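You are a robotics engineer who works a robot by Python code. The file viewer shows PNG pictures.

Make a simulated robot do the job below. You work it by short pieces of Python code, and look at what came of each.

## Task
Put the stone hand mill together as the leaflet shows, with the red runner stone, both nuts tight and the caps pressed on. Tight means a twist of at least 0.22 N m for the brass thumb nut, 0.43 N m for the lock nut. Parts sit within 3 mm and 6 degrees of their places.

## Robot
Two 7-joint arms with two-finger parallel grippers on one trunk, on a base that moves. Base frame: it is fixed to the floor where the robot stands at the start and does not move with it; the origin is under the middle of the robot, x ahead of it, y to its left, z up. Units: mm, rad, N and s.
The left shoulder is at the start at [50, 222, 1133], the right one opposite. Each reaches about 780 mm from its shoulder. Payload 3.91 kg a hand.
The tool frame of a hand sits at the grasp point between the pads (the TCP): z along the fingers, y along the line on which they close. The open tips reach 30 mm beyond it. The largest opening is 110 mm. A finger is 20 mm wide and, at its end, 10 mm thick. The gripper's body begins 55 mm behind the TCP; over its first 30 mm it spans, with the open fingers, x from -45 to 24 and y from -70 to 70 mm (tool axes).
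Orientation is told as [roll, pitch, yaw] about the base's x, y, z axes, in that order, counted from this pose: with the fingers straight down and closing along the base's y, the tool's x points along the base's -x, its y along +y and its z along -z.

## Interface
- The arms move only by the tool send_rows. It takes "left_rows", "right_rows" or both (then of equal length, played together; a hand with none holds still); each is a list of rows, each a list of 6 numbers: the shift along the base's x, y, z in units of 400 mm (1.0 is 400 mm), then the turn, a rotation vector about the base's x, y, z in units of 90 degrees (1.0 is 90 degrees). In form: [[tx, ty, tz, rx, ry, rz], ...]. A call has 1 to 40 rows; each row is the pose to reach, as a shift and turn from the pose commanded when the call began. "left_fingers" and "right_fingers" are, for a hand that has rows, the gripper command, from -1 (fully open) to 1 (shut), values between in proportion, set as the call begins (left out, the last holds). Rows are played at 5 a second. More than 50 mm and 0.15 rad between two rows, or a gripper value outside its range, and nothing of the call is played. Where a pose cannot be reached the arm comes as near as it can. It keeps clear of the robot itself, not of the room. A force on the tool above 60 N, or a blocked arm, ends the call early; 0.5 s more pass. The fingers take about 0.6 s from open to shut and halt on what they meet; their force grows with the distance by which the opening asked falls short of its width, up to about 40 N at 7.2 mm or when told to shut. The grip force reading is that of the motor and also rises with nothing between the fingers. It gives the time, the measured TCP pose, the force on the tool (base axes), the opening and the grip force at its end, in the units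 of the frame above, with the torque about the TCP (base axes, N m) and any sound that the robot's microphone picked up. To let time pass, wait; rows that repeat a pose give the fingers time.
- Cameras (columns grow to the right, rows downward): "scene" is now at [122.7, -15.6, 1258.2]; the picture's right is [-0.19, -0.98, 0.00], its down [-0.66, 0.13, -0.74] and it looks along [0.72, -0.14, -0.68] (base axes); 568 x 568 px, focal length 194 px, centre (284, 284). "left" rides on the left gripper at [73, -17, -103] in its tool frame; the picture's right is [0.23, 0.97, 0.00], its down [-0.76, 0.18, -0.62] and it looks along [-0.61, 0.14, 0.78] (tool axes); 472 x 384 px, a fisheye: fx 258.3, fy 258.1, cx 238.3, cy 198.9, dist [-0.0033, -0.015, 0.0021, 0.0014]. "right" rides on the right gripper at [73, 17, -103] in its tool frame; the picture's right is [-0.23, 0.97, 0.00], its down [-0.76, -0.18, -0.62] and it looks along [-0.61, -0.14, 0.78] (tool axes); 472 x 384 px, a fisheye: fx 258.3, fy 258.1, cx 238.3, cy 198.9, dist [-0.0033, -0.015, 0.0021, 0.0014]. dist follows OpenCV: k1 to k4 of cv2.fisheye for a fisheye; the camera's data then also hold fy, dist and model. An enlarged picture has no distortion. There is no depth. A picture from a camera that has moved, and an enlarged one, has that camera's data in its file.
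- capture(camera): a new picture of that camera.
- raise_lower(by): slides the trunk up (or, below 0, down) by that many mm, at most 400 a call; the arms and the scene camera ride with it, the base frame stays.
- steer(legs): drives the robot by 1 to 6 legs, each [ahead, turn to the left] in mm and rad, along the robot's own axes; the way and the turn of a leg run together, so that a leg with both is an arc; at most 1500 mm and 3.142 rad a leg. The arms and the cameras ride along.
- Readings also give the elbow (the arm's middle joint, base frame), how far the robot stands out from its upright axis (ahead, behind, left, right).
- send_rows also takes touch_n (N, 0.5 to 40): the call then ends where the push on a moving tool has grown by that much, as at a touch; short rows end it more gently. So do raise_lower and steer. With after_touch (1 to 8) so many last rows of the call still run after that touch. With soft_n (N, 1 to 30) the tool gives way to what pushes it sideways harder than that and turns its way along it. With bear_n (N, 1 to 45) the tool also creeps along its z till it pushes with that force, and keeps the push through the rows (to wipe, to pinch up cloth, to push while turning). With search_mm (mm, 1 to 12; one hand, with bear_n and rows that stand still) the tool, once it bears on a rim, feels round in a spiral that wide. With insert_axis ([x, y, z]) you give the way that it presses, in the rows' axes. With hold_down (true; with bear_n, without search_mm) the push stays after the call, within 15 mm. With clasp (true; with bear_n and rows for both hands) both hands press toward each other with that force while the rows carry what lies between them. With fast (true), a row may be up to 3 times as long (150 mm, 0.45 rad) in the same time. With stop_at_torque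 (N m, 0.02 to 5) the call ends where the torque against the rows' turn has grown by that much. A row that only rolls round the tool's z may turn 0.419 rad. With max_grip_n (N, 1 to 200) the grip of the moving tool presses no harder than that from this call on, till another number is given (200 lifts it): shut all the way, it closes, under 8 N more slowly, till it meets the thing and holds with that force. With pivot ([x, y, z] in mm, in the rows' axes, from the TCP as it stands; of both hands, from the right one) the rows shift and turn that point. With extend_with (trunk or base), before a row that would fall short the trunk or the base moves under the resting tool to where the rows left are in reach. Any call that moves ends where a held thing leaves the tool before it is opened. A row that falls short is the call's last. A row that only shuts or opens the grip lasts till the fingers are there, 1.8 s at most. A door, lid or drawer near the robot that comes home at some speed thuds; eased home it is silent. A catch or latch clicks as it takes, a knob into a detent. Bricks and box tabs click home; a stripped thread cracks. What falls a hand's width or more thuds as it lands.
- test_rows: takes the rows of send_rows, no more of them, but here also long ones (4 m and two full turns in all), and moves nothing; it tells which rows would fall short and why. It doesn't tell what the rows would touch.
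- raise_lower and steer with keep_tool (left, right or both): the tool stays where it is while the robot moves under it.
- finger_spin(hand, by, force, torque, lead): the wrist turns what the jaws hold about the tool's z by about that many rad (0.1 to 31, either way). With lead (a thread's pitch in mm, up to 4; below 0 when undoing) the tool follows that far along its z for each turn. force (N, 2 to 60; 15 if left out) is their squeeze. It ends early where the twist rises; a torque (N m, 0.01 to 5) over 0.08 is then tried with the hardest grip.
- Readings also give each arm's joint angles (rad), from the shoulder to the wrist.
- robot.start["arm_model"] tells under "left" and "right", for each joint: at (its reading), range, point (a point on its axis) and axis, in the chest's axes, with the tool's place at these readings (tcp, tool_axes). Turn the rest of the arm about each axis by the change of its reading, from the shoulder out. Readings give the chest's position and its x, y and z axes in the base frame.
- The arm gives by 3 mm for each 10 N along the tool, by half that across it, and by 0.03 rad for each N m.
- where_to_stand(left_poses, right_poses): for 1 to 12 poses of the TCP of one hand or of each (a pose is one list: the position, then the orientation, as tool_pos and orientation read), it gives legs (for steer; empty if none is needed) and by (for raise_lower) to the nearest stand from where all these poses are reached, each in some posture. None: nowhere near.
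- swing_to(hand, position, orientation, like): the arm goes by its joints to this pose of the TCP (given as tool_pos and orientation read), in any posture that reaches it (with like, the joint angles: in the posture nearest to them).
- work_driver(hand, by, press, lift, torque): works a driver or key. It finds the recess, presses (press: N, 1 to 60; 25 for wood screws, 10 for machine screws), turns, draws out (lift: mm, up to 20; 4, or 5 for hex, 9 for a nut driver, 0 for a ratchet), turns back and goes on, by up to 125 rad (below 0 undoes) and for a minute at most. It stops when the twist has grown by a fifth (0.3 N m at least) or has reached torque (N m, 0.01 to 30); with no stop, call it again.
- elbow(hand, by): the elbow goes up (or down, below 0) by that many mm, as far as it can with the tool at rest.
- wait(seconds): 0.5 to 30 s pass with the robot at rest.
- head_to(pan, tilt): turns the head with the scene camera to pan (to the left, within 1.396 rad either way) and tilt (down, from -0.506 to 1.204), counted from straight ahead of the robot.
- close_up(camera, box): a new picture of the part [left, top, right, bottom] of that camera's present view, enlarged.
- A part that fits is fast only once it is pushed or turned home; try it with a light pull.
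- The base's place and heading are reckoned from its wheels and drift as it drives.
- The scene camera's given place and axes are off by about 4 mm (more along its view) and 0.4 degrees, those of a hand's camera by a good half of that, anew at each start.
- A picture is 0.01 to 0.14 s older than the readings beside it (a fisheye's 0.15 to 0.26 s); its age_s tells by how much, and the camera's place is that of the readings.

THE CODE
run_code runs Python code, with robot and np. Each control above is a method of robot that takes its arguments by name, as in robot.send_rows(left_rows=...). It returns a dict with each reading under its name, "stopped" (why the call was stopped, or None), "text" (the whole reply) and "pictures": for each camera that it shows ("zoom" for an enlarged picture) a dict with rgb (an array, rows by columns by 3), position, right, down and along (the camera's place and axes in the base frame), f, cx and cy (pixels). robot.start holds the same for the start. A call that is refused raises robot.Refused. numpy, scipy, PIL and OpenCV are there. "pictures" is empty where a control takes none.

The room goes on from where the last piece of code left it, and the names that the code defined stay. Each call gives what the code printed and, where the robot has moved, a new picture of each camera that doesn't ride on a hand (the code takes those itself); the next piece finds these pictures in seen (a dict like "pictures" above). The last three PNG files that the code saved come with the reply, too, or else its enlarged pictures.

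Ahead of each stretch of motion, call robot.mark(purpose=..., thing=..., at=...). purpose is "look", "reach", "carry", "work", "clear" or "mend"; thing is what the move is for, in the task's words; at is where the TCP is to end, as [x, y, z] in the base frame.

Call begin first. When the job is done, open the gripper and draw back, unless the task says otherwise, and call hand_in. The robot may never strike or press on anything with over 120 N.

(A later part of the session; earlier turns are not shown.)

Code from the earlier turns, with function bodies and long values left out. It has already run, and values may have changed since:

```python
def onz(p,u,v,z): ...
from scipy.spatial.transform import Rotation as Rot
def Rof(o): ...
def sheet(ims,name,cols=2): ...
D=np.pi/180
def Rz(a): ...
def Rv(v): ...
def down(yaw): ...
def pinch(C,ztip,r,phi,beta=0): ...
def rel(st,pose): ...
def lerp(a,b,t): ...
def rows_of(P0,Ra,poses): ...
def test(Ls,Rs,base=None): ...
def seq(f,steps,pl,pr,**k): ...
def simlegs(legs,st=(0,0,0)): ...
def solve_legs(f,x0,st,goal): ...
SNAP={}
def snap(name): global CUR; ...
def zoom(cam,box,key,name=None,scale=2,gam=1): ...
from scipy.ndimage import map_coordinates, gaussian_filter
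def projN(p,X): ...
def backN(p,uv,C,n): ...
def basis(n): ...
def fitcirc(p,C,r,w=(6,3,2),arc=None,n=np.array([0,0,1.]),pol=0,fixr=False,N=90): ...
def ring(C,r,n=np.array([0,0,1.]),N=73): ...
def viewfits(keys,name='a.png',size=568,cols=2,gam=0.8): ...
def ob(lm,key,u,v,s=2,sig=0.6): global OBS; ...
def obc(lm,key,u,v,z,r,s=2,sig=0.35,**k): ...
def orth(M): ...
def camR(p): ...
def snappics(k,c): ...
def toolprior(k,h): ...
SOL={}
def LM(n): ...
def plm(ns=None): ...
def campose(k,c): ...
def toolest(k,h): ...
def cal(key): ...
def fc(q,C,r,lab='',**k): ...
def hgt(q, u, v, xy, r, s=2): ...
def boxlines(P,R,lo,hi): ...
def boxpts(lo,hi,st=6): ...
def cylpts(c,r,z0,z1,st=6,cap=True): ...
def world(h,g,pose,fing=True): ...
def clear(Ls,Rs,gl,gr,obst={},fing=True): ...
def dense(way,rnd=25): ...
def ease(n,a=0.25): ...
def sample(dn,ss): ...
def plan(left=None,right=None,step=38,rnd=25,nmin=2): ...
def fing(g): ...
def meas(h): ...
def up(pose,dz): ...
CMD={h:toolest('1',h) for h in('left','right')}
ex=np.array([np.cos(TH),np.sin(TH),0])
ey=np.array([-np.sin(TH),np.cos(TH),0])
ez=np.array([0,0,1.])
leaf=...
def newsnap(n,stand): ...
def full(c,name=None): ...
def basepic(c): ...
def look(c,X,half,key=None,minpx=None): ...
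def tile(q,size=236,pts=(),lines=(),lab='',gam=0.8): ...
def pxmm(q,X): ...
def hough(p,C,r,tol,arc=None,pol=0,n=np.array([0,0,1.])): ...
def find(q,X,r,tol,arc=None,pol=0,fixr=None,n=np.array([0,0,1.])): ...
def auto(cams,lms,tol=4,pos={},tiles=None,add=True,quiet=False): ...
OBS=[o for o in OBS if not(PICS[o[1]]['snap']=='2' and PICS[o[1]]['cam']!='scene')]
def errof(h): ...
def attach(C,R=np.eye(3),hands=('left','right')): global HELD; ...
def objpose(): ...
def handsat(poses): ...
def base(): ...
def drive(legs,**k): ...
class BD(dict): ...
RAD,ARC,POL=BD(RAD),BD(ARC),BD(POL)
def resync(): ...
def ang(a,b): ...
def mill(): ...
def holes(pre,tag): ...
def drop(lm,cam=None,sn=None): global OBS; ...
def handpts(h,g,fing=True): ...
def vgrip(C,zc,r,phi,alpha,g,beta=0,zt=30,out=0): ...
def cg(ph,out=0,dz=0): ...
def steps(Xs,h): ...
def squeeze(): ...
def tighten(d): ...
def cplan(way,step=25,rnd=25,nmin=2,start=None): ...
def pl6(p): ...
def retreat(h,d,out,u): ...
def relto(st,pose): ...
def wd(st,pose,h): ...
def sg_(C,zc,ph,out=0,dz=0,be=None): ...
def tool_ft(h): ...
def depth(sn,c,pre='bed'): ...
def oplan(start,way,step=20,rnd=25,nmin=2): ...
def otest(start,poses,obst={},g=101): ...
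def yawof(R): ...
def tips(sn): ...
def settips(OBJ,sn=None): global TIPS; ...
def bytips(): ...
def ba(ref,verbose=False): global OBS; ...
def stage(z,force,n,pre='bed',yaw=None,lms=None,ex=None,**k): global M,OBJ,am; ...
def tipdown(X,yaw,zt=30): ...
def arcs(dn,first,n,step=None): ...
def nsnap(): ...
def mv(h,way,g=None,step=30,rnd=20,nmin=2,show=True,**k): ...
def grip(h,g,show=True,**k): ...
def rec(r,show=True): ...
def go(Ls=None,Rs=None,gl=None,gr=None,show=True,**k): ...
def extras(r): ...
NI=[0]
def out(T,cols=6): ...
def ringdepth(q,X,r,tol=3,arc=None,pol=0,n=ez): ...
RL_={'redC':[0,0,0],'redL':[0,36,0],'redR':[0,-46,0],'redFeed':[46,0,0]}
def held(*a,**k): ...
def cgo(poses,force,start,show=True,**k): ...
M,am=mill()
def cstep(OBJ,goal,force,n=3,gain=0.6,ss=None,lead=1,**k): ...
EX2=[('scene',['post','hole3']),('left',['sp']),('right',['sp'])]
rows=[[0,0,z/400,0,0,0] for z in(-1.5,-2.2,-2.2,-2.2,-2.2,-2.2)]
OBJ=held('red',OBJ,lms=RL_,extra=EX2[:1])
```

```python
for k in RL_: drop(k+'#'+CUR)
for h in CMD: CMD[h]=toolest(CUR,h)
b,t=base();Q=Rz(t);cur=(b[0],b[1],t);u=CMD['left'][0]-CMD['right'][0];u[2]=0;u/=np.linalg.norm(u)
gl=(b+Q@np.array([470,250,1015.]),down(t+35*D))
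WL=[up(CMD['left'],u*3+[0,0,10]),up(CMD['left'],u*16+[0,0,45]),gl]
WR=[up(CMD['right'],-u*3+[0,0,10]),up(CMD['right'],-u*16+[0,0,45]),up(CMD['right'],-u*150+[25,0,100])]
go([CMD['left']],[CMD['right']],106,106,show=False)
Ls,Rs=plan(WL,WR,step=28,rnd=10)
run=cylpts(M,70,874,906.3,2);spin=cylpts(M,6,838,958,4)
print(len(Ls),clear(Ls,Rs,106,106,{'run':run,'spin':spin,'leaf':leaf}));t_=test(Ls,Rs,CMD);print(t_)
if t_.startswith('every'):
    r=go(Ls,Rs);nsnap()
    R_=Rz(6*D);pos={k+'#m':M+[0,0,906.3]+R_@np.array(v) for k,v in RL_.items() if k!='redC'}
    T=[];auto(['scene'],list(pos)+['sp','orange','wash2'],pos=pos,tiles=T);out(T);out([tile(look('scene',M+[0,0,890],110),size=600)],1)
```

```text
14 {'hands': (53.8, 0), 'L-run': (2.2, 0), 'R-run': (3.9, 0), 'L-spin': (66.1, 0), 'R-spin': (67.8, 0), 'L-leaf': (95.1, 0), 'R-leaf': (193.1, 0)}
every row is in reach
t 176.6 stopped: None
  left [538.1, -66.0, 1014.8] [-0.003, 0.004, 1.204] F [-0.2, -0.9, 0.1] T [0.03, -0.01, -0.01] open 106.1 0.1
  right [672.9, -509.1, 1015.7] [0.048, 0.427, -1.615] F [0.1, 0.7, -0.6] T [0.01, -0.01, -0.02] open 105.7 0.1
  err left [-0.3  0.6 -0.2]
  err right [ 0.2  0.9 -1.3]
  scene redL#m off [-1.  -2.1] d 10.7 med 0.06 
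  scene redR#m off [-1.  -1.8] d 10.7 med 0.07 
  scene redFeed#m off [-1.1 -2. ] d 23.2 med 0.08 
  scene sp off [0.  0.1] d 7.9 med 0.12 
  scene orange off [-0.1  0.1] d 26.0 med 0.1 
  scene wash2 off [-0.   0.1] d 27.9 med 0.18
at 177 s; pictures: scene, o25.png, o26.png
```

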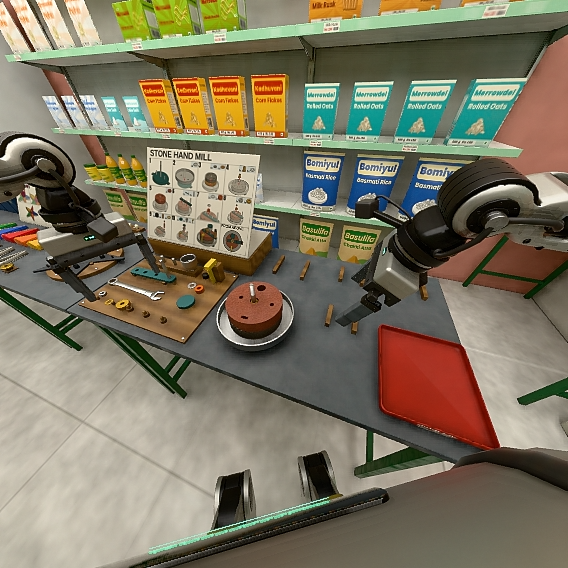

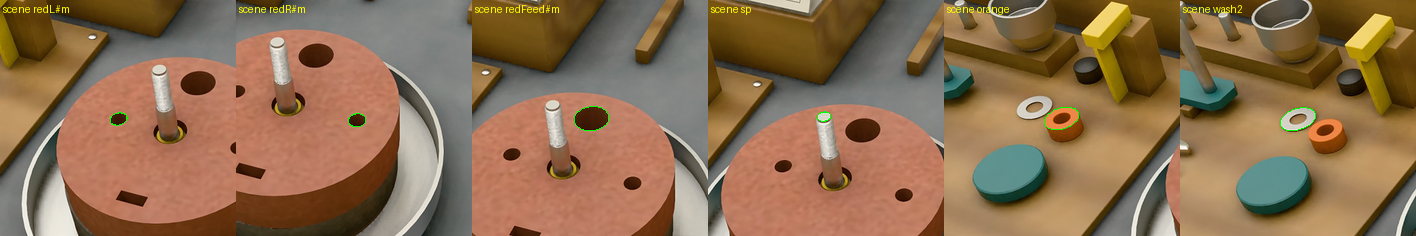

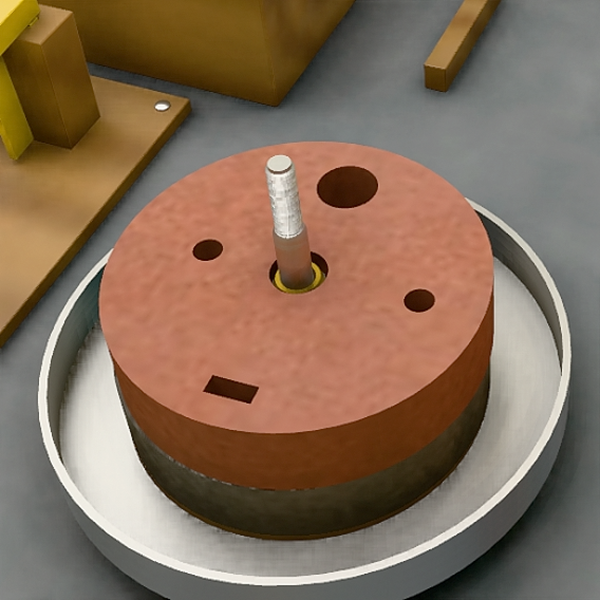

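```python
legs=solve_legs(lambda x:[[0,x[0]],[x[1],0],[0,x[2]]],[1,255,-1.38],cur,(282,-285,13*D));print(legs)
robot.mark(purpose='reach',thing='drive pin',at=[749,84,885])
r=drive(legs);print(r['robot x, y, heading']);newsnap('60','60');basepic('left');basepic('right');resync()
T=[];auto(['scene'],['sp','orange','wash2','post','hole3','hole2','thumb','bwash'],tiles=T,tol=11,quiet=True)
ba('60');print(SOL['T:45']);out(T,8);out([full('left'),full('right')],2)
```

```text
[[0.0, 1.0022699292905717], [251.36925030719243, 0.0], [0.0, -1.367377126531309]]
t 184.4 stopped: None
  left [680.6, 70.4, 1014.6] [0.0, 0.005, 0.85] F [0.3, 0.0, 0.4] T [-0.03, 0.03, 0.03] open 106.1 0.0
  right [654.2, -391.6, 1016.1] [0.047, 0.425, -1.97] F [-0.1, 1.0, 0.6] T [-0.06, 0.02, -0.01] open 105.7 0.1
  err left [ 2.1  0.5 -0.4]
  err right [ 4.8  0.9 -0.9]
[279.7, -282.7, 0.235]
resync [3.1 0.1 0. ]
[-1.45240085 -4.12427286 -0.00739597]
at 184 s; pictures: scene, o27.png, o28.png
```

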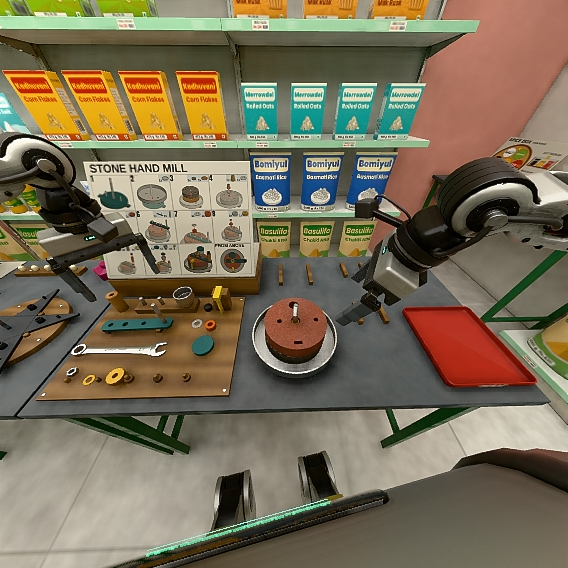

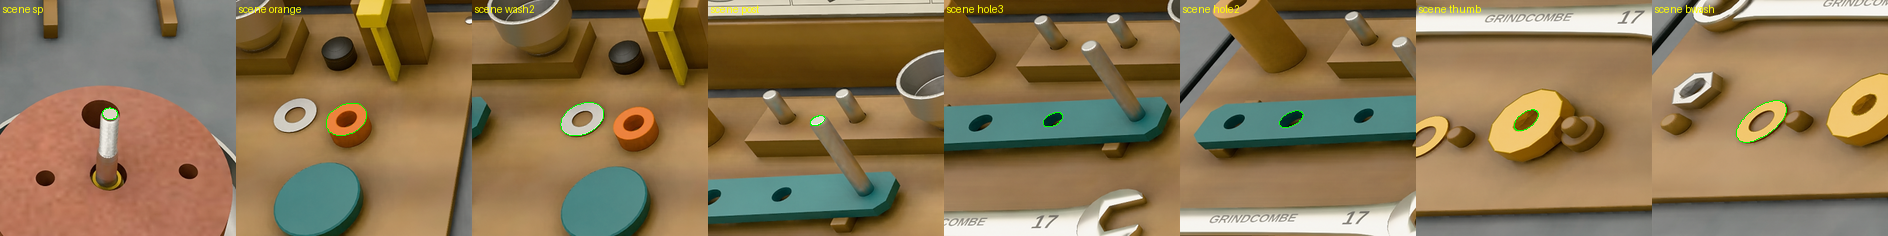

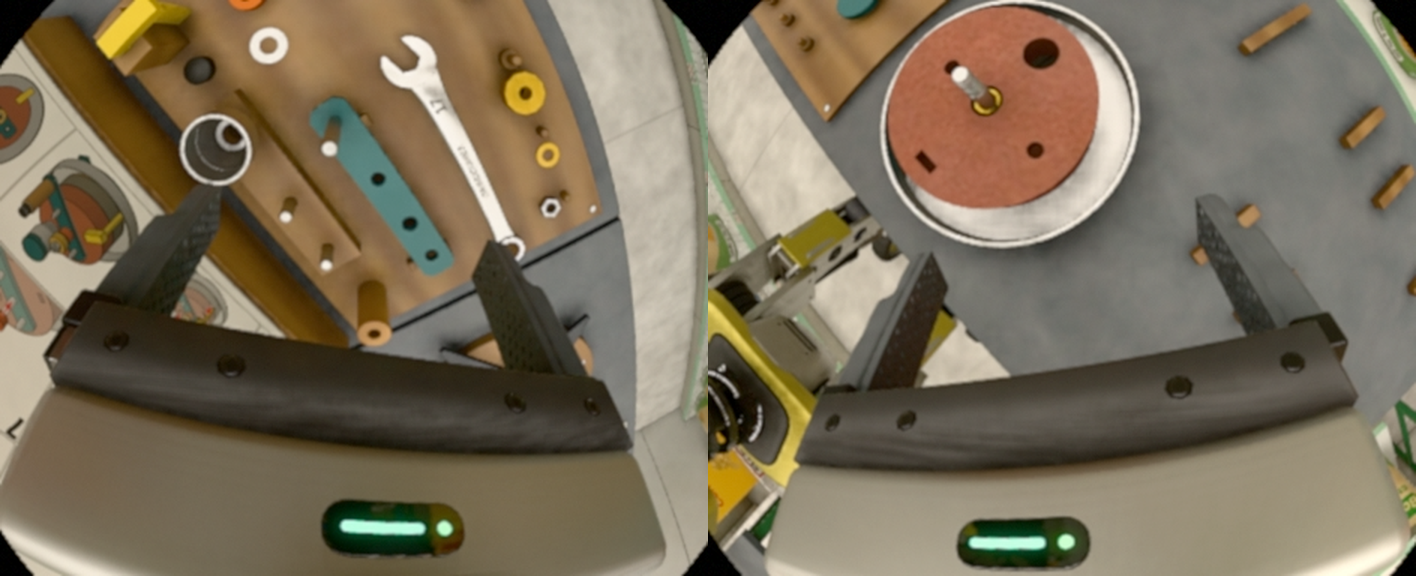

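```python
RAD['pin1']=RAD['pin2']=4.0;RAD['nut']=5;RAD['redL']=RAD['redR']=5.37
M,am=mill();R_=Rz(am+np.pi/2+2*D);pos={k+'#m':M+[0,-1,905.2]+R_@np.array(v) for k,v in RL_.items() if k!='redC'}
T=[];auto(['scene'],list(pos),pos=pos,tiles=T);auto(['right'],['redR#m','redFeed#m','sp'],pos=pos,tiles=T)
auto(['left','scene'],['pin1','pin2','hole1','handle','nut'],tiles=T);auto(['left'],['post','hole2','hole3','thumb','bwash','wash2'],tiles=T,quiet=True)
ba('60');out(T,7);plm(list(pos)+['sp','pin1','pin2','hole1','hole2','hole3','post','handle','nut','bwash','thumb','orange','wash2'])
out([tile(look('left',LM('pin2')+[0,-30,0],70),size=700),tile(look('scene',[750,-50,860],70),size=700)],2)
```

```text
scene redL#m off [-0.2 -0.4] d 10.8 med 0.08 
  scene redR#m off [-0.2 -0.4] d 10.8 med 0.08 
  scene redFeed#m off [-0.2 -0.4] d 23.3 med 0.06 
  right redR#m off [0.3 1.2] d 10.8 med 0.07 
  right redFeed#m off [0.2 1.3] d 23.4 med 0.13 
  right sp off [0.2 1.8] d 8.0 med 0.21 
  left pin1 off [-1.   0.3] d 7.9 med 0.25 
  left pin2 off [-0.8  0.5] d 7.8 med 0.34 
  left hole1 off [-0.9  0.3] d 11.3 med 0.11 
  left handle off [-1.   0.2] d 10.9 med 0.12 
  left nut off [-1.2  0. ] d 10.7 med 0.15 
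  scene pin1 off [0.5 0.4] d 8.3 med 0.35 
  scene pin2 off [0.6 0.3] d 8.4 med 0.28 
  scene hole1 off [0.1 0.1] d 11.4 med 0.07 
  scene handle off [0.4 0. ] d 10.9 med 0.1 
  scene nut off [0.1 0.4] d 10.7 med 0.28 
sp [ 665.7 -283.1  957.7] [0.4 0.4 0.4]
pin1 [743.  139.2 871.2] [0.5 0.5 0.5]
pin2 [747.   89.5 871. ] [0.4 0.4 0.4]
post [685.4  51.4 915.2] [0.4 0.4 0.4]
hole1 [670.1 186.5 845.7] [0.5 0.5 0.5]
hole2 [674.2 150.9 845.5] [0.4 0.5 0.5]
hole3 [679.4 105.2 845.5] [0.4 0.4 0.4]
handle [737.8 209.2 885.4] [0.5 0.5 0.5]
thumb [549.8  90.7 842.5] [0.4 0.4 0.4]
bwash [543.2 151.9 829. ] [0.5 0.5 0.4]
nut [555.9 197.4 835.6] [0.5 0.5 0.5]
orange [689.1 -64.8 841.5] [0.4 0.4 0.4]
wash2 [699.1 -22.4 828.9] [0.4 0.4 0.4]
redL#m [ 661.5 -248.6  905. ] [0.4 0.4 0.5]
redR#m [ 670.8 -330.2  905. ] [0.4 0.4 0.4]
redFeed#m [ 711.3 -279.3  905. ] [0.4 0.4 0.4]
at 184 s; pictures: o29.png, o30.png
```

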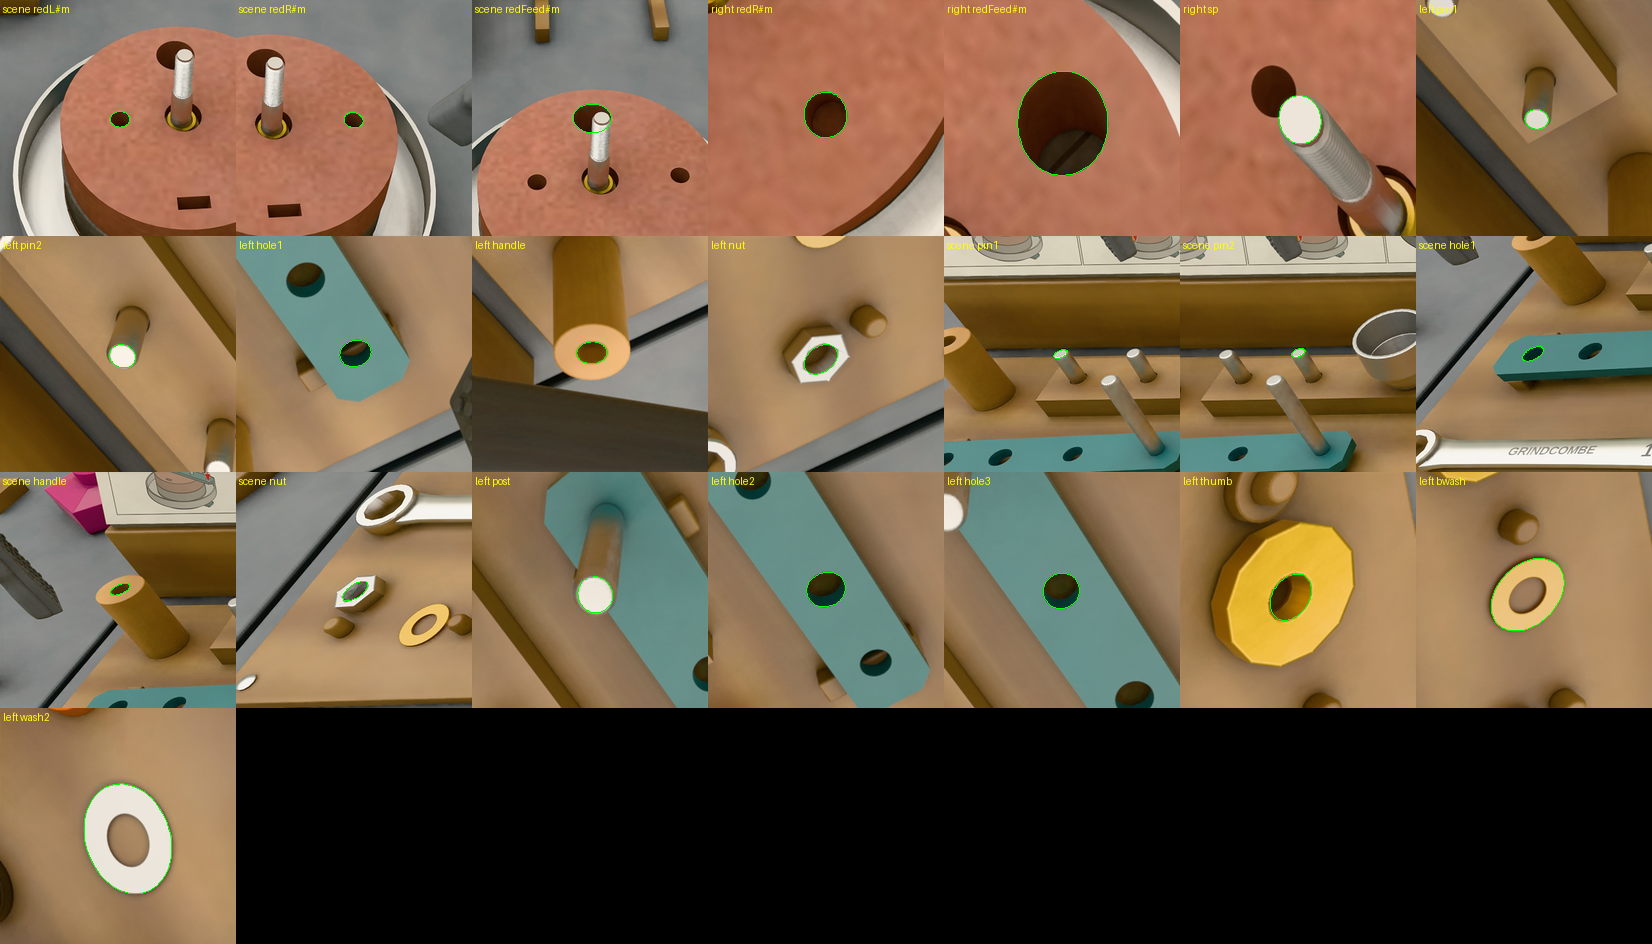

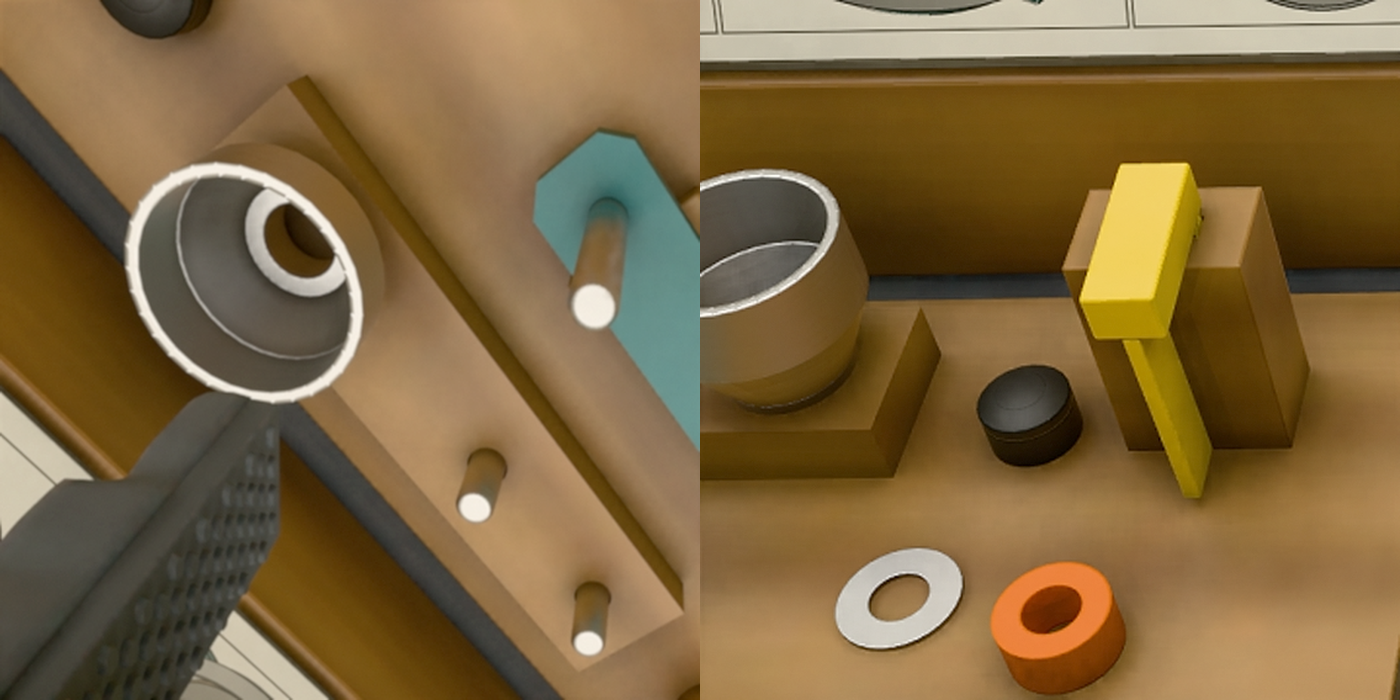

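```python
for h in CMD: CMD[h]=(CMD[h][0]+errof(h)*[1,1,0],CMD[h][1])
YM=45*D;p2=LM('pin2');M,am=mill()
leaf=np.vstack([np.array([823,-174,820.])+ey*y+ex*(8+0.5*s)+ez*(68+0.866*s) for y in np.arange(0,420,8) for s in np.arange(0,320,8)]+[np.array([823,-174,820.])+ey*y+ex*x+ez*z for y in np.arange(0,420,8) for x in np.arange(0,170,8) for z in(70,)])
PARK=(np.array([700,-520,1010.]),down(8*D))
Ls,Rs=plan([tipdown(p2+[-12,0,70],YM),tipdown(p2+[0,0,10],YM)],[(np.array([670,-480,1015.]),Rv([0.2,0,0])@down(-60*D)),PARK],step=36)
print(len(Ls),clear(Ls,Rs,32,32,{'leaf':leaf,'post':cylpts(LM('post'),5,845,915,3),'hop':cylpts([751,30],23,850,890,3)}));t_=test(Ls,Rs,CMD);print(t_)
if t_.startswith('every'):
    r=go(Ls,Rs,30,12);print(r['left_joint angles'],r['right_joint angles'])
    nsnap();T=[];auto(['left'],['pin2','post','hole3'],tiles=T);auto(['scene'],['sp','orange','wash2','thumb'],tiles=T,quiet=True);auto(['right'],['sp','redR#m','redL#m','redFeed#m'],tiles=T);ba('60');out(T,6);plm(['pin2','sp','redL#m','redR#m']);print(errof('left'))
    out([full('left'),full('right')],2)
```

```text
23 {'hands': (332.3, 0), 'L-leaf': (33.0, 22), 'R-leaf': (272.0, 0), 'L-post': (50.3, 14), 'R-post': (421.0, 0), 'L-hop': (11.7, 19), 'R-hop': (400.4, 0)}
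every row is in reach
t 189.5 stopped: None
  left [746.1, 90.0, 911.4] [-0.003, 0.004, 0.785] F [0.8, -0.7, -0.3] T [-0.03, -0.01, 0.01] open 29.9 0.1
  right [700.0, -521.1, 1009.3] [0.001, 0.001, 0.144] F [0.1, 0.9, -0.4] T [-0.03, -0.02, -0.01] open 12.2 0.2
  err left [-0.9  0.5  0.4]
  err right [-0.  -1.1 -0.7]
[1.581, 0.691, -1.707, 1.281, -1.52, 1.449, -2.005] [1.791, 1.356, -1.585, 2.1, -1.429, 1.721, -2.297]
  left pin2 off [-0.  -0.6] d 7.7 med 0.64 
  left post off [-0.2 -0.5] d 8.2 med 0.45 
  left hole3 off [-0.2 -0.4] d 11.5 med 0.12 
  right redR#m off [-1.3 -1.3] d 10.7 med 0.12 
  right redFeed#m off [-1.6 -1.1] d 23.3 med 0.11 
sp [ 665.3 -283.5  957.6] [0.3 0.3 0.4]
pin2 [747.   89.2 871. ] [0.3 0.3 0.4]
redL#m [ 661.2 -249.   905. ] [0.4 0.3 0.5]
redR#m [ 670.5 -330.5  904.8] [0.3 0.3 0.4]
[-0.67473046  0.3968738   0.35810966]
at 189 s; pictures: scene, o31.png, o32.png
```

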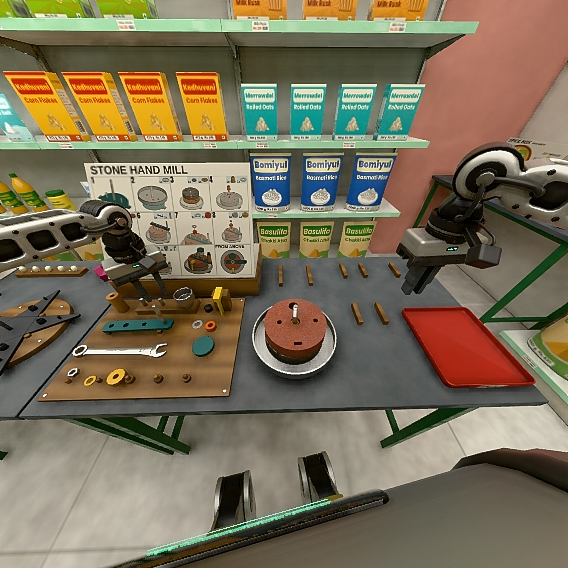

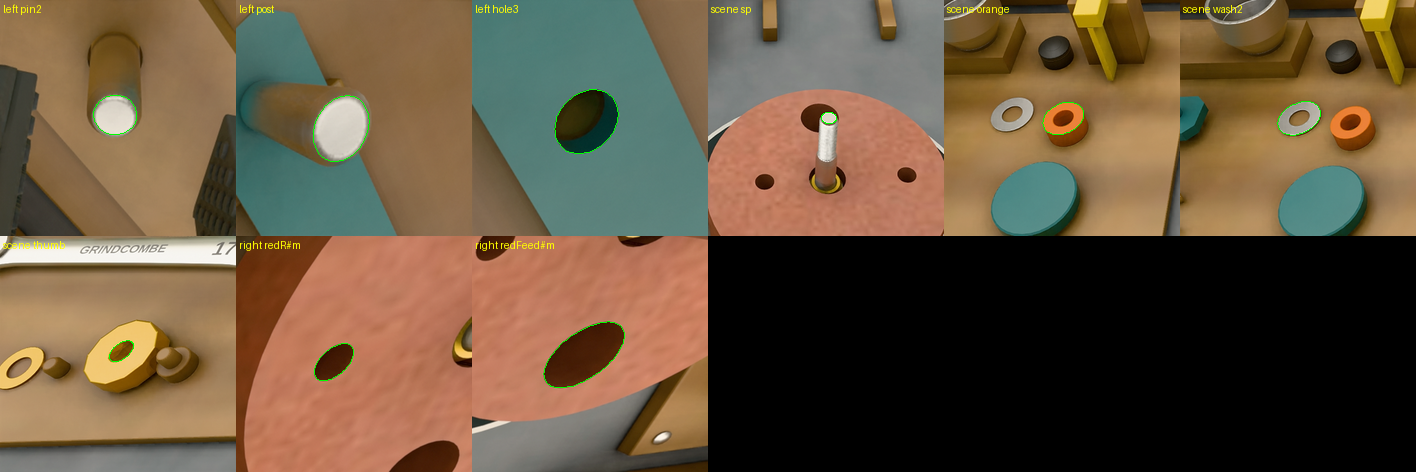

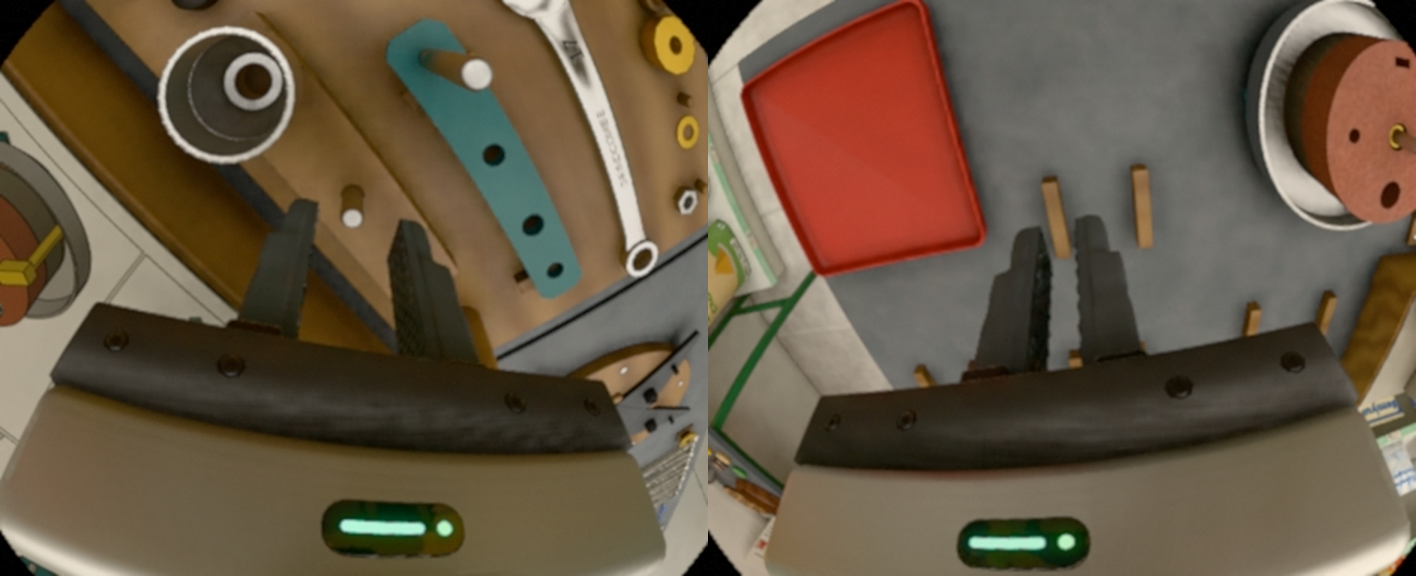

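```python
SHOW=['left']
RAD['hop']=22;RAD['lid']=24;RAD['cap']=9
qq=basepic('left');pos={'hop':onz(qq,227/1.5,96/1.5,888)};q=look('left',pos['hop'],35);f=find(q,pos['hop'],22.5,4,pol=-1,fixr=False);print('hopper',f['C'],f['r']);ob('hop',q['key'],*f['uv'],s=1,sig=.6)
q2=look('scene',pos['hop'],35);f=find(q2,pos['hop'],22.5,6,pol=-1,arc=[(100,260)],fixr=True);print('hopper',f['C'],f['r']);TT=[tile(q),tile(q2)]
p2=LM('pin2');e=errof('left')
mv('left',[tipdown(p2+[0,0,-14]-e,YM)],step=9,show=False)
r=grip('left',0,max_grip_n=25)
H=LM('redR#m')
if r['left_opening']>6:
    robot.mark(purpose='carry',thing='drive pin',at=[float(H[0].round()),float(H[1].round()),942])
    mv('left',[up(CMD['left'],45),tipdown([750,40,955],YM),tipdown([735,-150,985],YM),tipdown([715,-320,985],YM),tipdown(H+[0,0,60],YM),tipdown(H+[0,0,36],YM)],step=34,rnd=24)
    nsnap();P,R=toolest(CUR,'left');X=P+R@[0,0,45];out(TT+[tile(look(c,X,32,minpx=18),size=450) for c in('left','scene','right')],5)
```

```text
hopper [754.55370204  19.10750036 888.        ] 23.15452535101571
hopper [755.51669384  21.28495596 888.        ] 22.5
t 191.8 stopped: None
  left [747.9, 89.0, 886.2] [-0.003, 0.006, 0.786] F [-0.9, 1.3, 0.6] T [-0.03, -0.04, -0.02] open 8.6 26.2
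  err left [ 0.3  0.2 -0.4]
t 196.3 stopped: None
  left [671.0, -330.6, 969.9] [-0.003, 0.006, 0.786] F [-0.2, -0.3, -0.7] T [0.0, 0.02, -0.02] open 8.6 26.4
  err left [ 0.5 -0.1 -0.9]
at 196 s; pictures: scene
```

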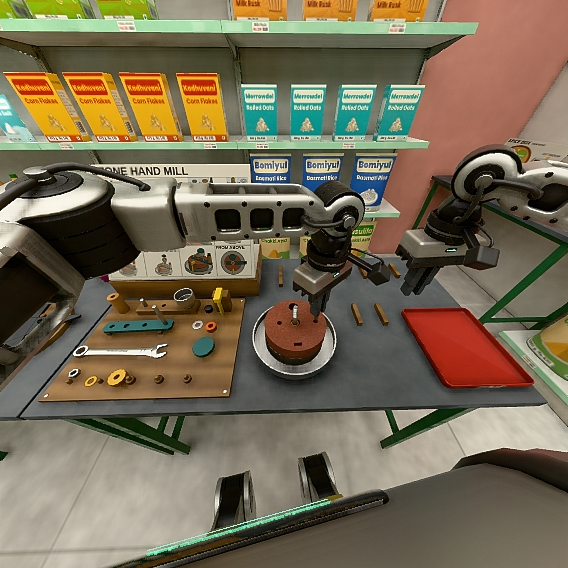

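```python
def out(T,cols=6):
    NI[0]+=1;w=max(i.width for i in T);sheet(T,'o%d.png'%NI[0],min(cols,len(T),1900//w))
T=[];auto(['left'],['redR#m','sp','redL#m'],tiles=T,tol=2.5);auto(['scene'],['sp','redL#m','redFeed#m','orange'],tiles=T,quiet=True);auto(['right'],['redFeed#m'],tiles=T,quiet=True);out(T,8)
QS={c:look(c,X,30,minpx=16) for c in('left','scene','right')};out([tile(q,size=600) for q in QS.values()],3)
```

```text
left redR#m off [-0.4 -1.6] d 10.6 med 0.07 
  left sp off [-0.9  3.4] d 8.1 med 1.6 REJ
  left redL#m off [ 0.  -3.6] d 10.5 med 0.08
at 196 s; pictures: o34.png, o35.png
```

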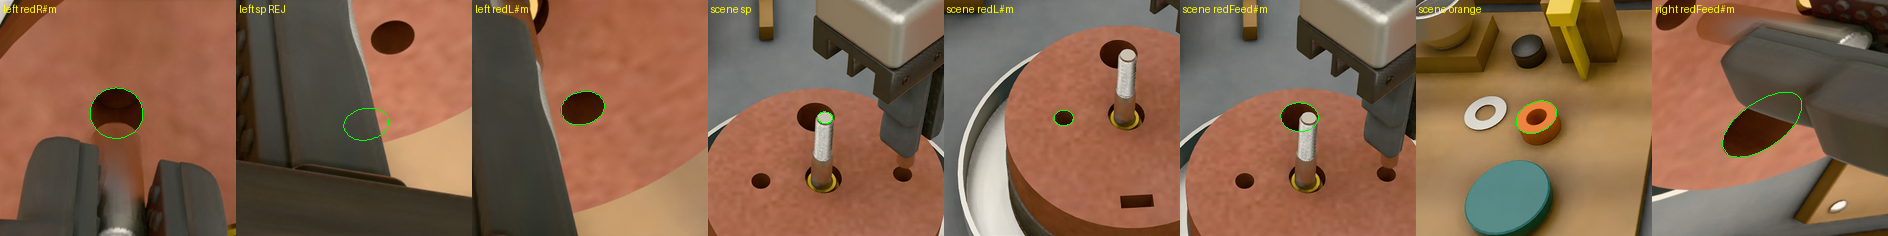

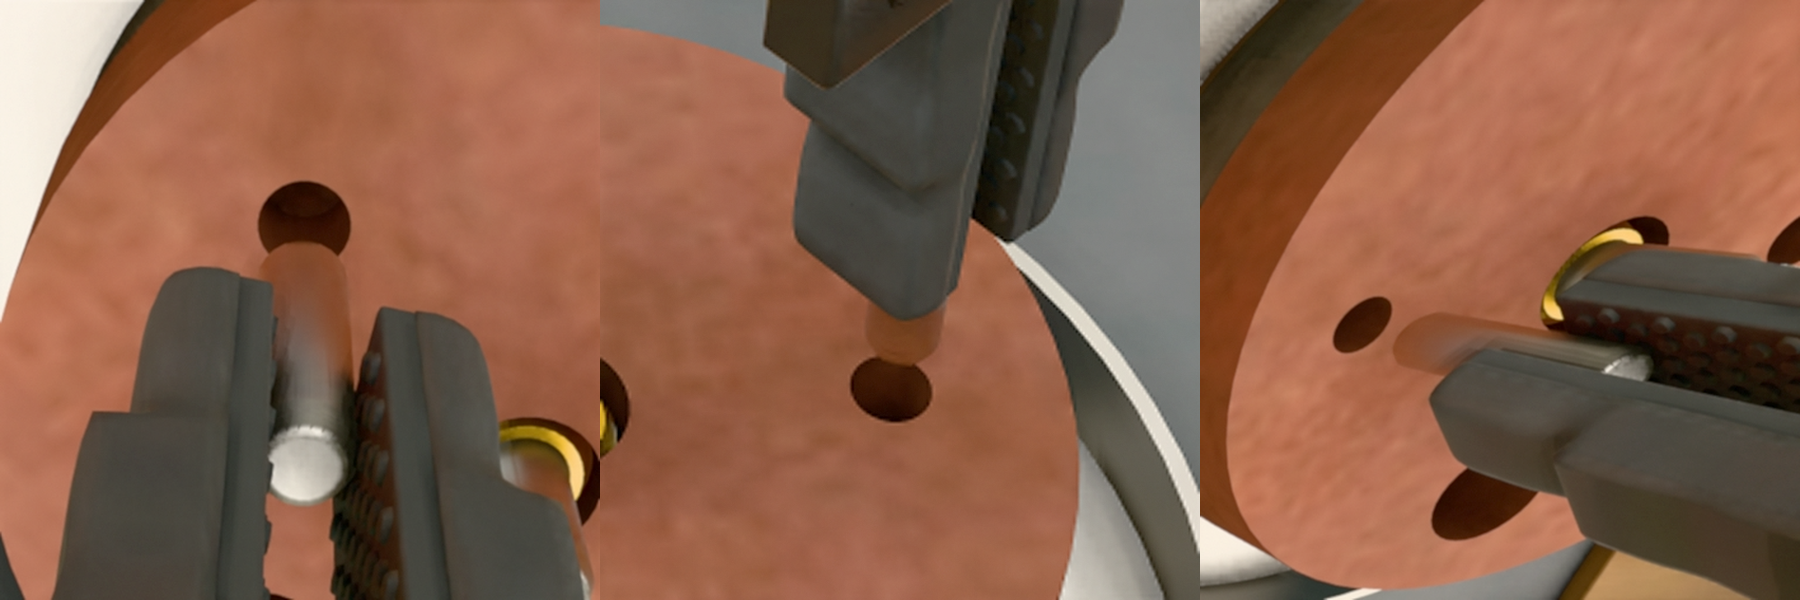

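```python
drop('redFeed#m','right',CUR);drop('sp','scene',CUR)
T=[];auto(['right','scene'],['redR#m'],tiles=T,tol=2.5);ba('60');H=LM('redR#m');print(H,errof('left'))
def axis_off(q,C,r,z0,z1,tol=2.5):
    """side offset (mm) of an upright cylinder's silhouette from the vertical through C, between heights z0 and z1"""
    g=gaussian_filter(np.sqrt(q['rgb'].astype(np.float32)),(.8,.8,0));v=np.array(C,float)-q['position'];s=np.cross(ez,v);s/=np.linalg.norm(s)
    t=np.arange(-r-tol-.5,r+tol+.5,.05);Z=np.linspace(z0,z1,14)
    X=np.array([C[0],C[1],0])+Z[:,None,None]*ez+t[None,:,None]*s;uv=projN(q,X.reshape(-1,3))
    V=np.stack([map_coordinates(g[...,c],[uv[:,1]-.5,uv[:,0]-.5],order=1,mode='nearest') for c in range(3)],-1).reshape(len(Z),len(t),3)
    Gd=np.linalg.norm((V[:,6:]-V[:,:-6]).mean(0),axis=-1);tm=t[3:-3];k=int(round(2*r/.05))
    sc=np.sqrt(Gd[:-k]*Gd[k:]);i=sc.argmax();return s,tm[i]+r
def axis_xy(views,C,r):
    A=[];b=[]
    for q,z0,z1 in views: s,o=axis_off(q,C,r,z0,z1);A.append(s[:2]);b.append(o)
    x=np.linalg.lstsq(np.array(A),np.array(b),rcond=None)[0];print('side offsets',np.round(b,2),'res',(np.array(A)@x-b).round(2));return x
QS={c:cal(q['key']) for c,q in QS.items()}
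x=axis_xy([(QS['left'],918,926),(QS['scene'],919,922),(QS['right'],920,928)],H,5);print(x)
out([tile(q,size=500,lines=[ring(H,5.4)]+[ring(H+[x[0],x[1],z],5) for z in(11,25)]) for q in QS.values()],3)
```

```text
right redR#m off [0.4 0.3] d 10.8 med 0.13 
  scene redR#m off [ 0.3 -0.5] d 10.8 med 0.07 
  dropped [('redL#m', 's51_1370', 4.1)]
[ 670.53875064 -330.64497498  904.71865032] [0.31502194 0.3686929  0.26364009]
side offsets [-0.55 -0.15 -0.15] res [ 0.18 -0.06 -0.17]
[ 0.26385348 -0.26762726]
at 196 s; pictures: o36.png
```

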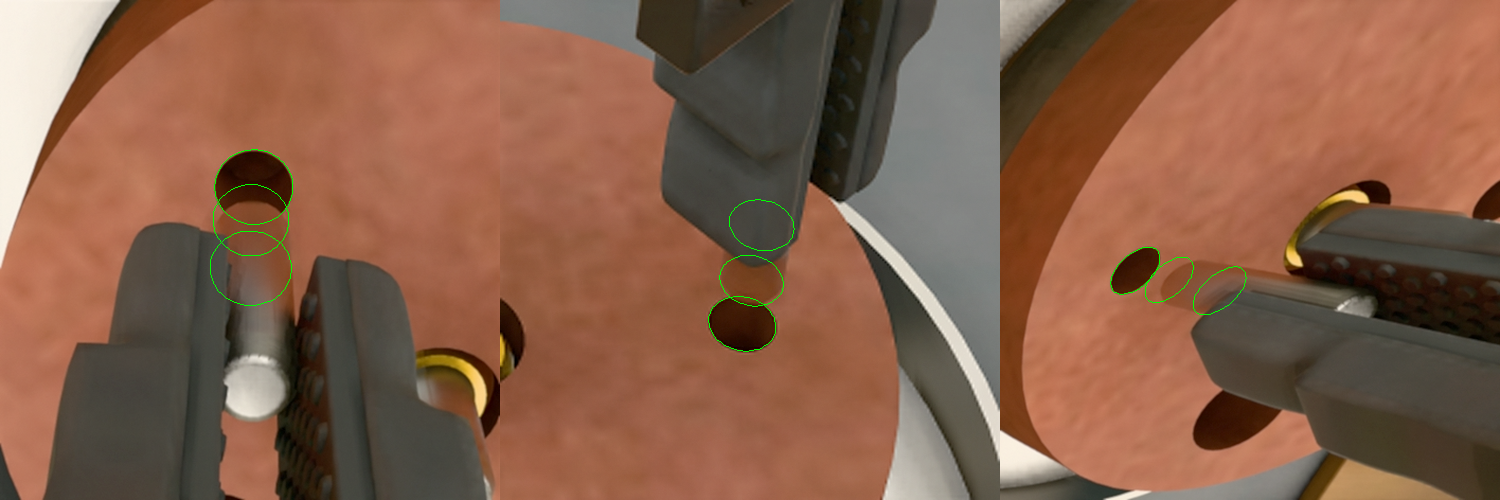

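```python
c0=up(CMD['left'],[-x[0],-x[1],0])
r=mv('left',[up(c0,-2),up(c0,-33)],step=4,rnd=2,touch_n=8)
nsnap();P,R=toolest(CUR,'left');print('tips',P[2]-30);out([tile(look(c,H+[0,0,12],30,minpx=16),size=400) for c in('left','scene','right')],3)
```

```text
t 199.0 stopped: stopped in row 11 (left hand): the force on the tool changed by as much as was asked; the commanded pose now lies on the row's line, as far along as the tool got
  left [669.1, -331.6, 943.2] [-0.003, 0.004, 0.786] F [0.7, 0.1, 2.1] T [0.01, 0.02, -0.03] open 8.6 26.0
  >> stopped in row 11 (left hand): the force on the tool changed by as much as was asked; the commanded pose now lies on the row's line, as far along as the tool got
  err left [-1.1 -1.4  5.4]
tips 913.2
at 199 s; pictures: scene, o37.png
```

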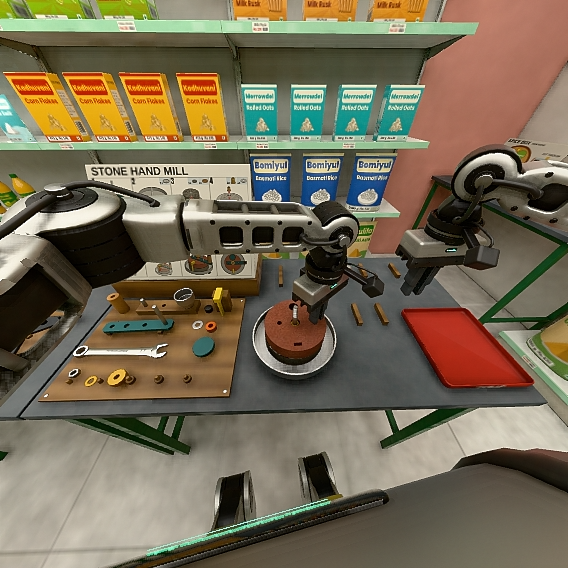

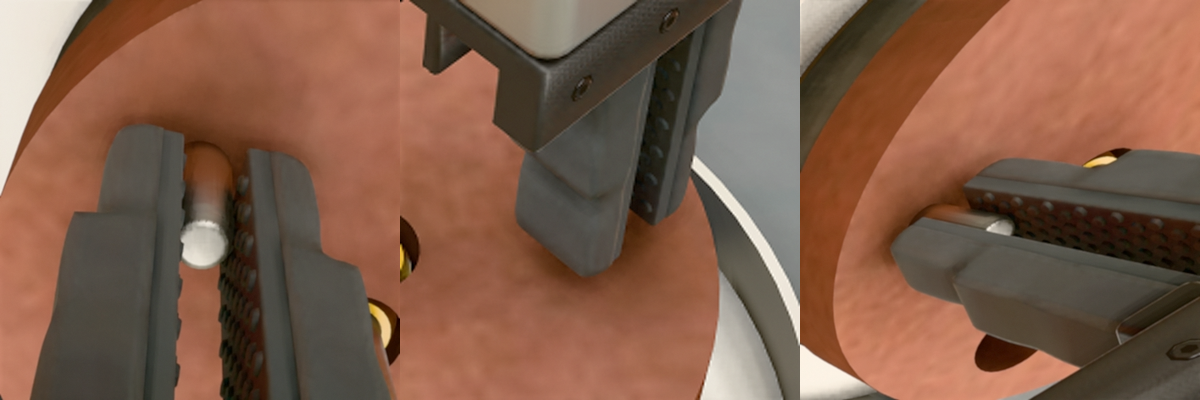

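```python
CMD['left']=(np.r_[c0[0][:2],P[2]],c0[1])
_go=go
def go(Ls=None,Rs=None,**k):
    old=dict(CMD);r=_go(Ls,Rs,**k)
    if r['stopped'] and "row's line" in r['stopped']:
        for h,X in(('left',Ls),('right',Rs)):
            if X:
                cand=sample(dense([old[h]]+X,0),np.linspace(0,1,400));m=meas(h)
                CMD[h]=min(cand,key=lambda p:np.linalg.norm(p[0]-m[0])+100*Rot.from_matrix(p[1]@m[1].T).magnitude())
    return r
robot.mark(purpose='clear',thing='drive pin',at=[675,-331,1000])
grip('left',26,show=False)
p1=LM('pin1');Y2=55*D
robot.mark(purpose='reach',thing='drive pin',at=[float(v) for v in tipdown(p1+[0,0,-14],Y2)[0].round()])
way=[up(CMD['left'],30),tipdown([700,-315,975],YM),tipdown([730,-150,965],50*D),tipdown(p1+[-3,-25,65],Y2),tipdown(p1+[0,0,30],Y2),tipdown(p1+[0,0,9],Y2)]
Ls,_=plan(way,step=34,rnd=20);M,am=mill();spin=cylpts(M,6,838,958,4)
print(len(Ls),clear(Ls,None,26,12,{'leaf':leaf,'spin':spin,'post':cylpts(LM('post'),5,845,915,3),'hop':cylpts([755,20],23,850,892,3),'handle':cylpts(LM('handle'),13,828,886,3)}))
r=go(Ls);nsnap()
T=[];auto(['left'],['pin1','post','hole3','hole2'],tiles=T,quiet=True)
pos={'redL#n':LM('redL#m'),'redFeed#n':LM('redFeed#m'),'pin2#n':LM('redR#m')+[0,0,22.3]}
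auto(['scene'],['sp','orange','wash2']+list(pos),pos=pos,tiles=T,quiet=True);auto(['right'],['redFeed#n','pin2#n'],pos=pos,tiles=T);ba('60');out(T,6);plm(['pin1','sp','redFeed#n','redFeed#m','pin2#n','redR#m','redL#m']);print(errof('left'))
```

```text
21 {'hands': (57.6, 2), 'L-leaf': (33.2, 20), 'L-spin': (13.6, 2), 'L-post': (37.0, 14), 'L-hop': (49.6, 15), 'L-handle': (36.3, 20)}
t 204.2 stopped: None
  left [743.6, 139.4, 910.9] [0.002, 0.007, 0.964] F [0.7, 0.8, 0.1] T [-0.01, 0.01, 0.02] open 25.6 0.1
  err left [0.5 0.6 0.7]
  right redFeed#n off [0.5 0.3] d 23.3 med 0.16 
  right pin2#n off [0. 2.] d 8.0 med 0.48 
sp [ 665.5 -283.7  957.6] [0.2 0.2 0.4]
pin1 [743.3 138.7 871.2] [0.3 0.3 0.5]
redR#m [ 670.7 -330.7  904.7] [0.2 0.2 0.4]
redFeed#m [ 711.  -279.8  905. ] [0.2 0.2 0.4]
redL#m [ 662.3 -249.1  903.5] [0.3 0.2 0.5]
redFeed#n [ 711.  -279.8  904.9] [0.6 0.3 0.8]
pin2#n [ 669.9 -330.3  928.2] [0.5 0.3 0.7]
[-1.14872958  0.5291442   1.14659338]
at 204 s; pictures: scene, o38.png
```

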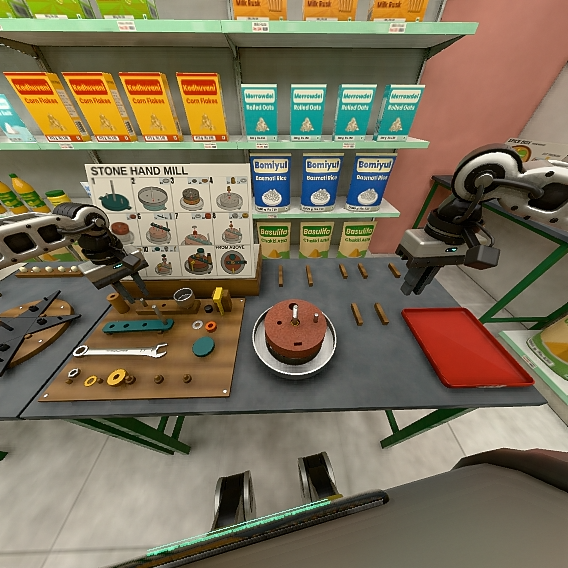

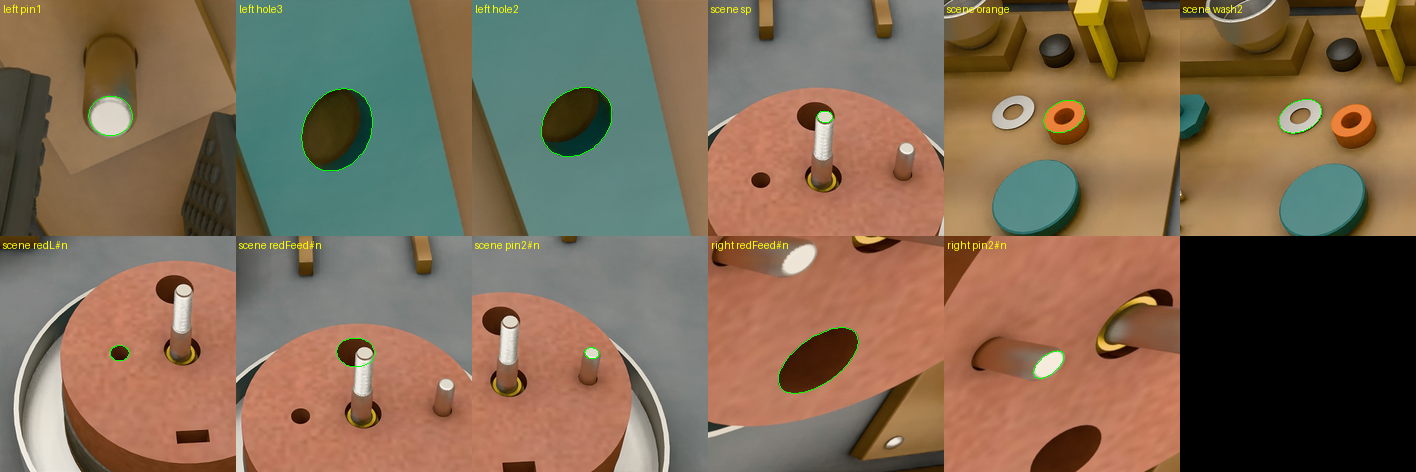

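```python
for a in('M:scene','M:left','M:right','corner'): print(a,SOL[a].round(4))
for c in('left','right','scene'):
    ks=[k for k in SNAP if 'P:%s:%s'%(k,c) in SOL];E=np.array([SOL['P:%s:%s'%(k,c)] for k in ks]);print(c,'mean',E.mean(0).round(4),'sd',E.std(0).round(4))
    print('  ',[(k,SOL['P:%s:%s'%(k,c)][:3].round(1).tolist()) for k in ks[-6:]])
for o in OBS:
    if o[0] in('redL#m','redR#m'):
        q=cal(o[1]);print(o[0],o[1],(onz(q,o[2],o[3],905)).round(1))
q=look('scene',LM('redL#m'),10);f=find(q,np.r_[LM('redL#m')[:2],905],5.37,2);print(f['C']);out([tile(q)])
```

```text
M:scene [ 3.3627  0.6047 -4.4158 -0.0019 -0.0008 -0.0017]
M:left [ 1.0735  2.129   0.8062 -0.0016  0.0015  0.0061]
M:right [ 0.1387 -1.4987 -0.808   0.002   0.0024 -0.0017]
corner [ 9.5239  0.645  29.5514]
left mean [-0.019   0.203   0.0303 -0.      0.     -0.    ] sd [0.5191 0.3776 0.5983 0.0003 0.0003 0.0004]
   [('48', [0.4, -0.4, -0.0]), ('49', [-0.1, 0.0, 0.3]), ('60', [0.5, -0.1, 0.0]), ('61', [0.4, 0.1, -0.4]), ('62', [0.4, 0.9, 1.2]), ('64', [-0.9, 0.2, 0.9])]
right mean [ 0.0327 -0.2207 -0.0199  0.      0.      0.    ] sd [0.4641 0.4261 0.388  0.0002 0.0002 0.0003]
   [('48', [0.2, -0.6, -0.1]), ('49', [0.1, -0.0, -0.3]), ('60', [-0.3, -1.1, -0.6]), ('61', [0.8, 0.2, 0.4]), ('62', [-0.2, -0.2, -0.3]), ('64', [-0.3, -0.1, -0.2])]
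scene mean [ 0.0264 -0.0312  0.0007 -0.     -0.      0.    ] sd [0.1851 0.2308 0.0925 0.0001 0.0001 0.0002]
   [('50', [-0.1, 0.1, -0.0]), ('51', [-0.0, -0.1, -0.1]), ('60', [-0.0, 0.1, 0.0]), ('61', [-0.3, 0.1, 0.1]), ('62', [-0.1, 0.1, -0.0]), ('64', [-0.2, 0.1, 0.1])]
redR#m s51_1372 [ 670.5 -330.7  905. ]
redL#m s60_1406 [ 661.2 -249.2  905. ]
redR#m s60_1408 [ 670.4 -330.7  905. ]
redR#m r60_1412 [ 670.6 -330.7  905. ]
redR#m r61_1474 [ 670.6 -330.9  905. ]
redR#m l62_1494 [ 670.7 -330.7  905. ]
redL#m l62_1498 [ 661.8 -250.6  905. ]
redL#m s62_1502 [ 661.3 -249.1  905. ]
redR#m r62_1516 [ 670.6 -330.9  905. ]
redR#m s62_1518 [ 670.4 -330.6  905. ]
[ 661.24821745 -249.10033017  905.        ]
at 204 s; pictures: o39.png
```

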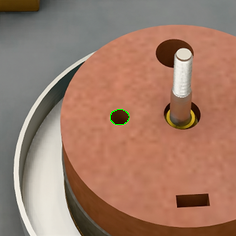

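```python
import inspect
print(CUR, CMD['left'][0], errof('left'), LM('pin1'))
```

```text
64 [743.06909669 138.81299348 910.16855262] [-1.14872958  0.5291442   1.14659338] [743.33319065 138.66740701 871.16940436]
at 204 s; pictures: none, as the robot has not moved
```

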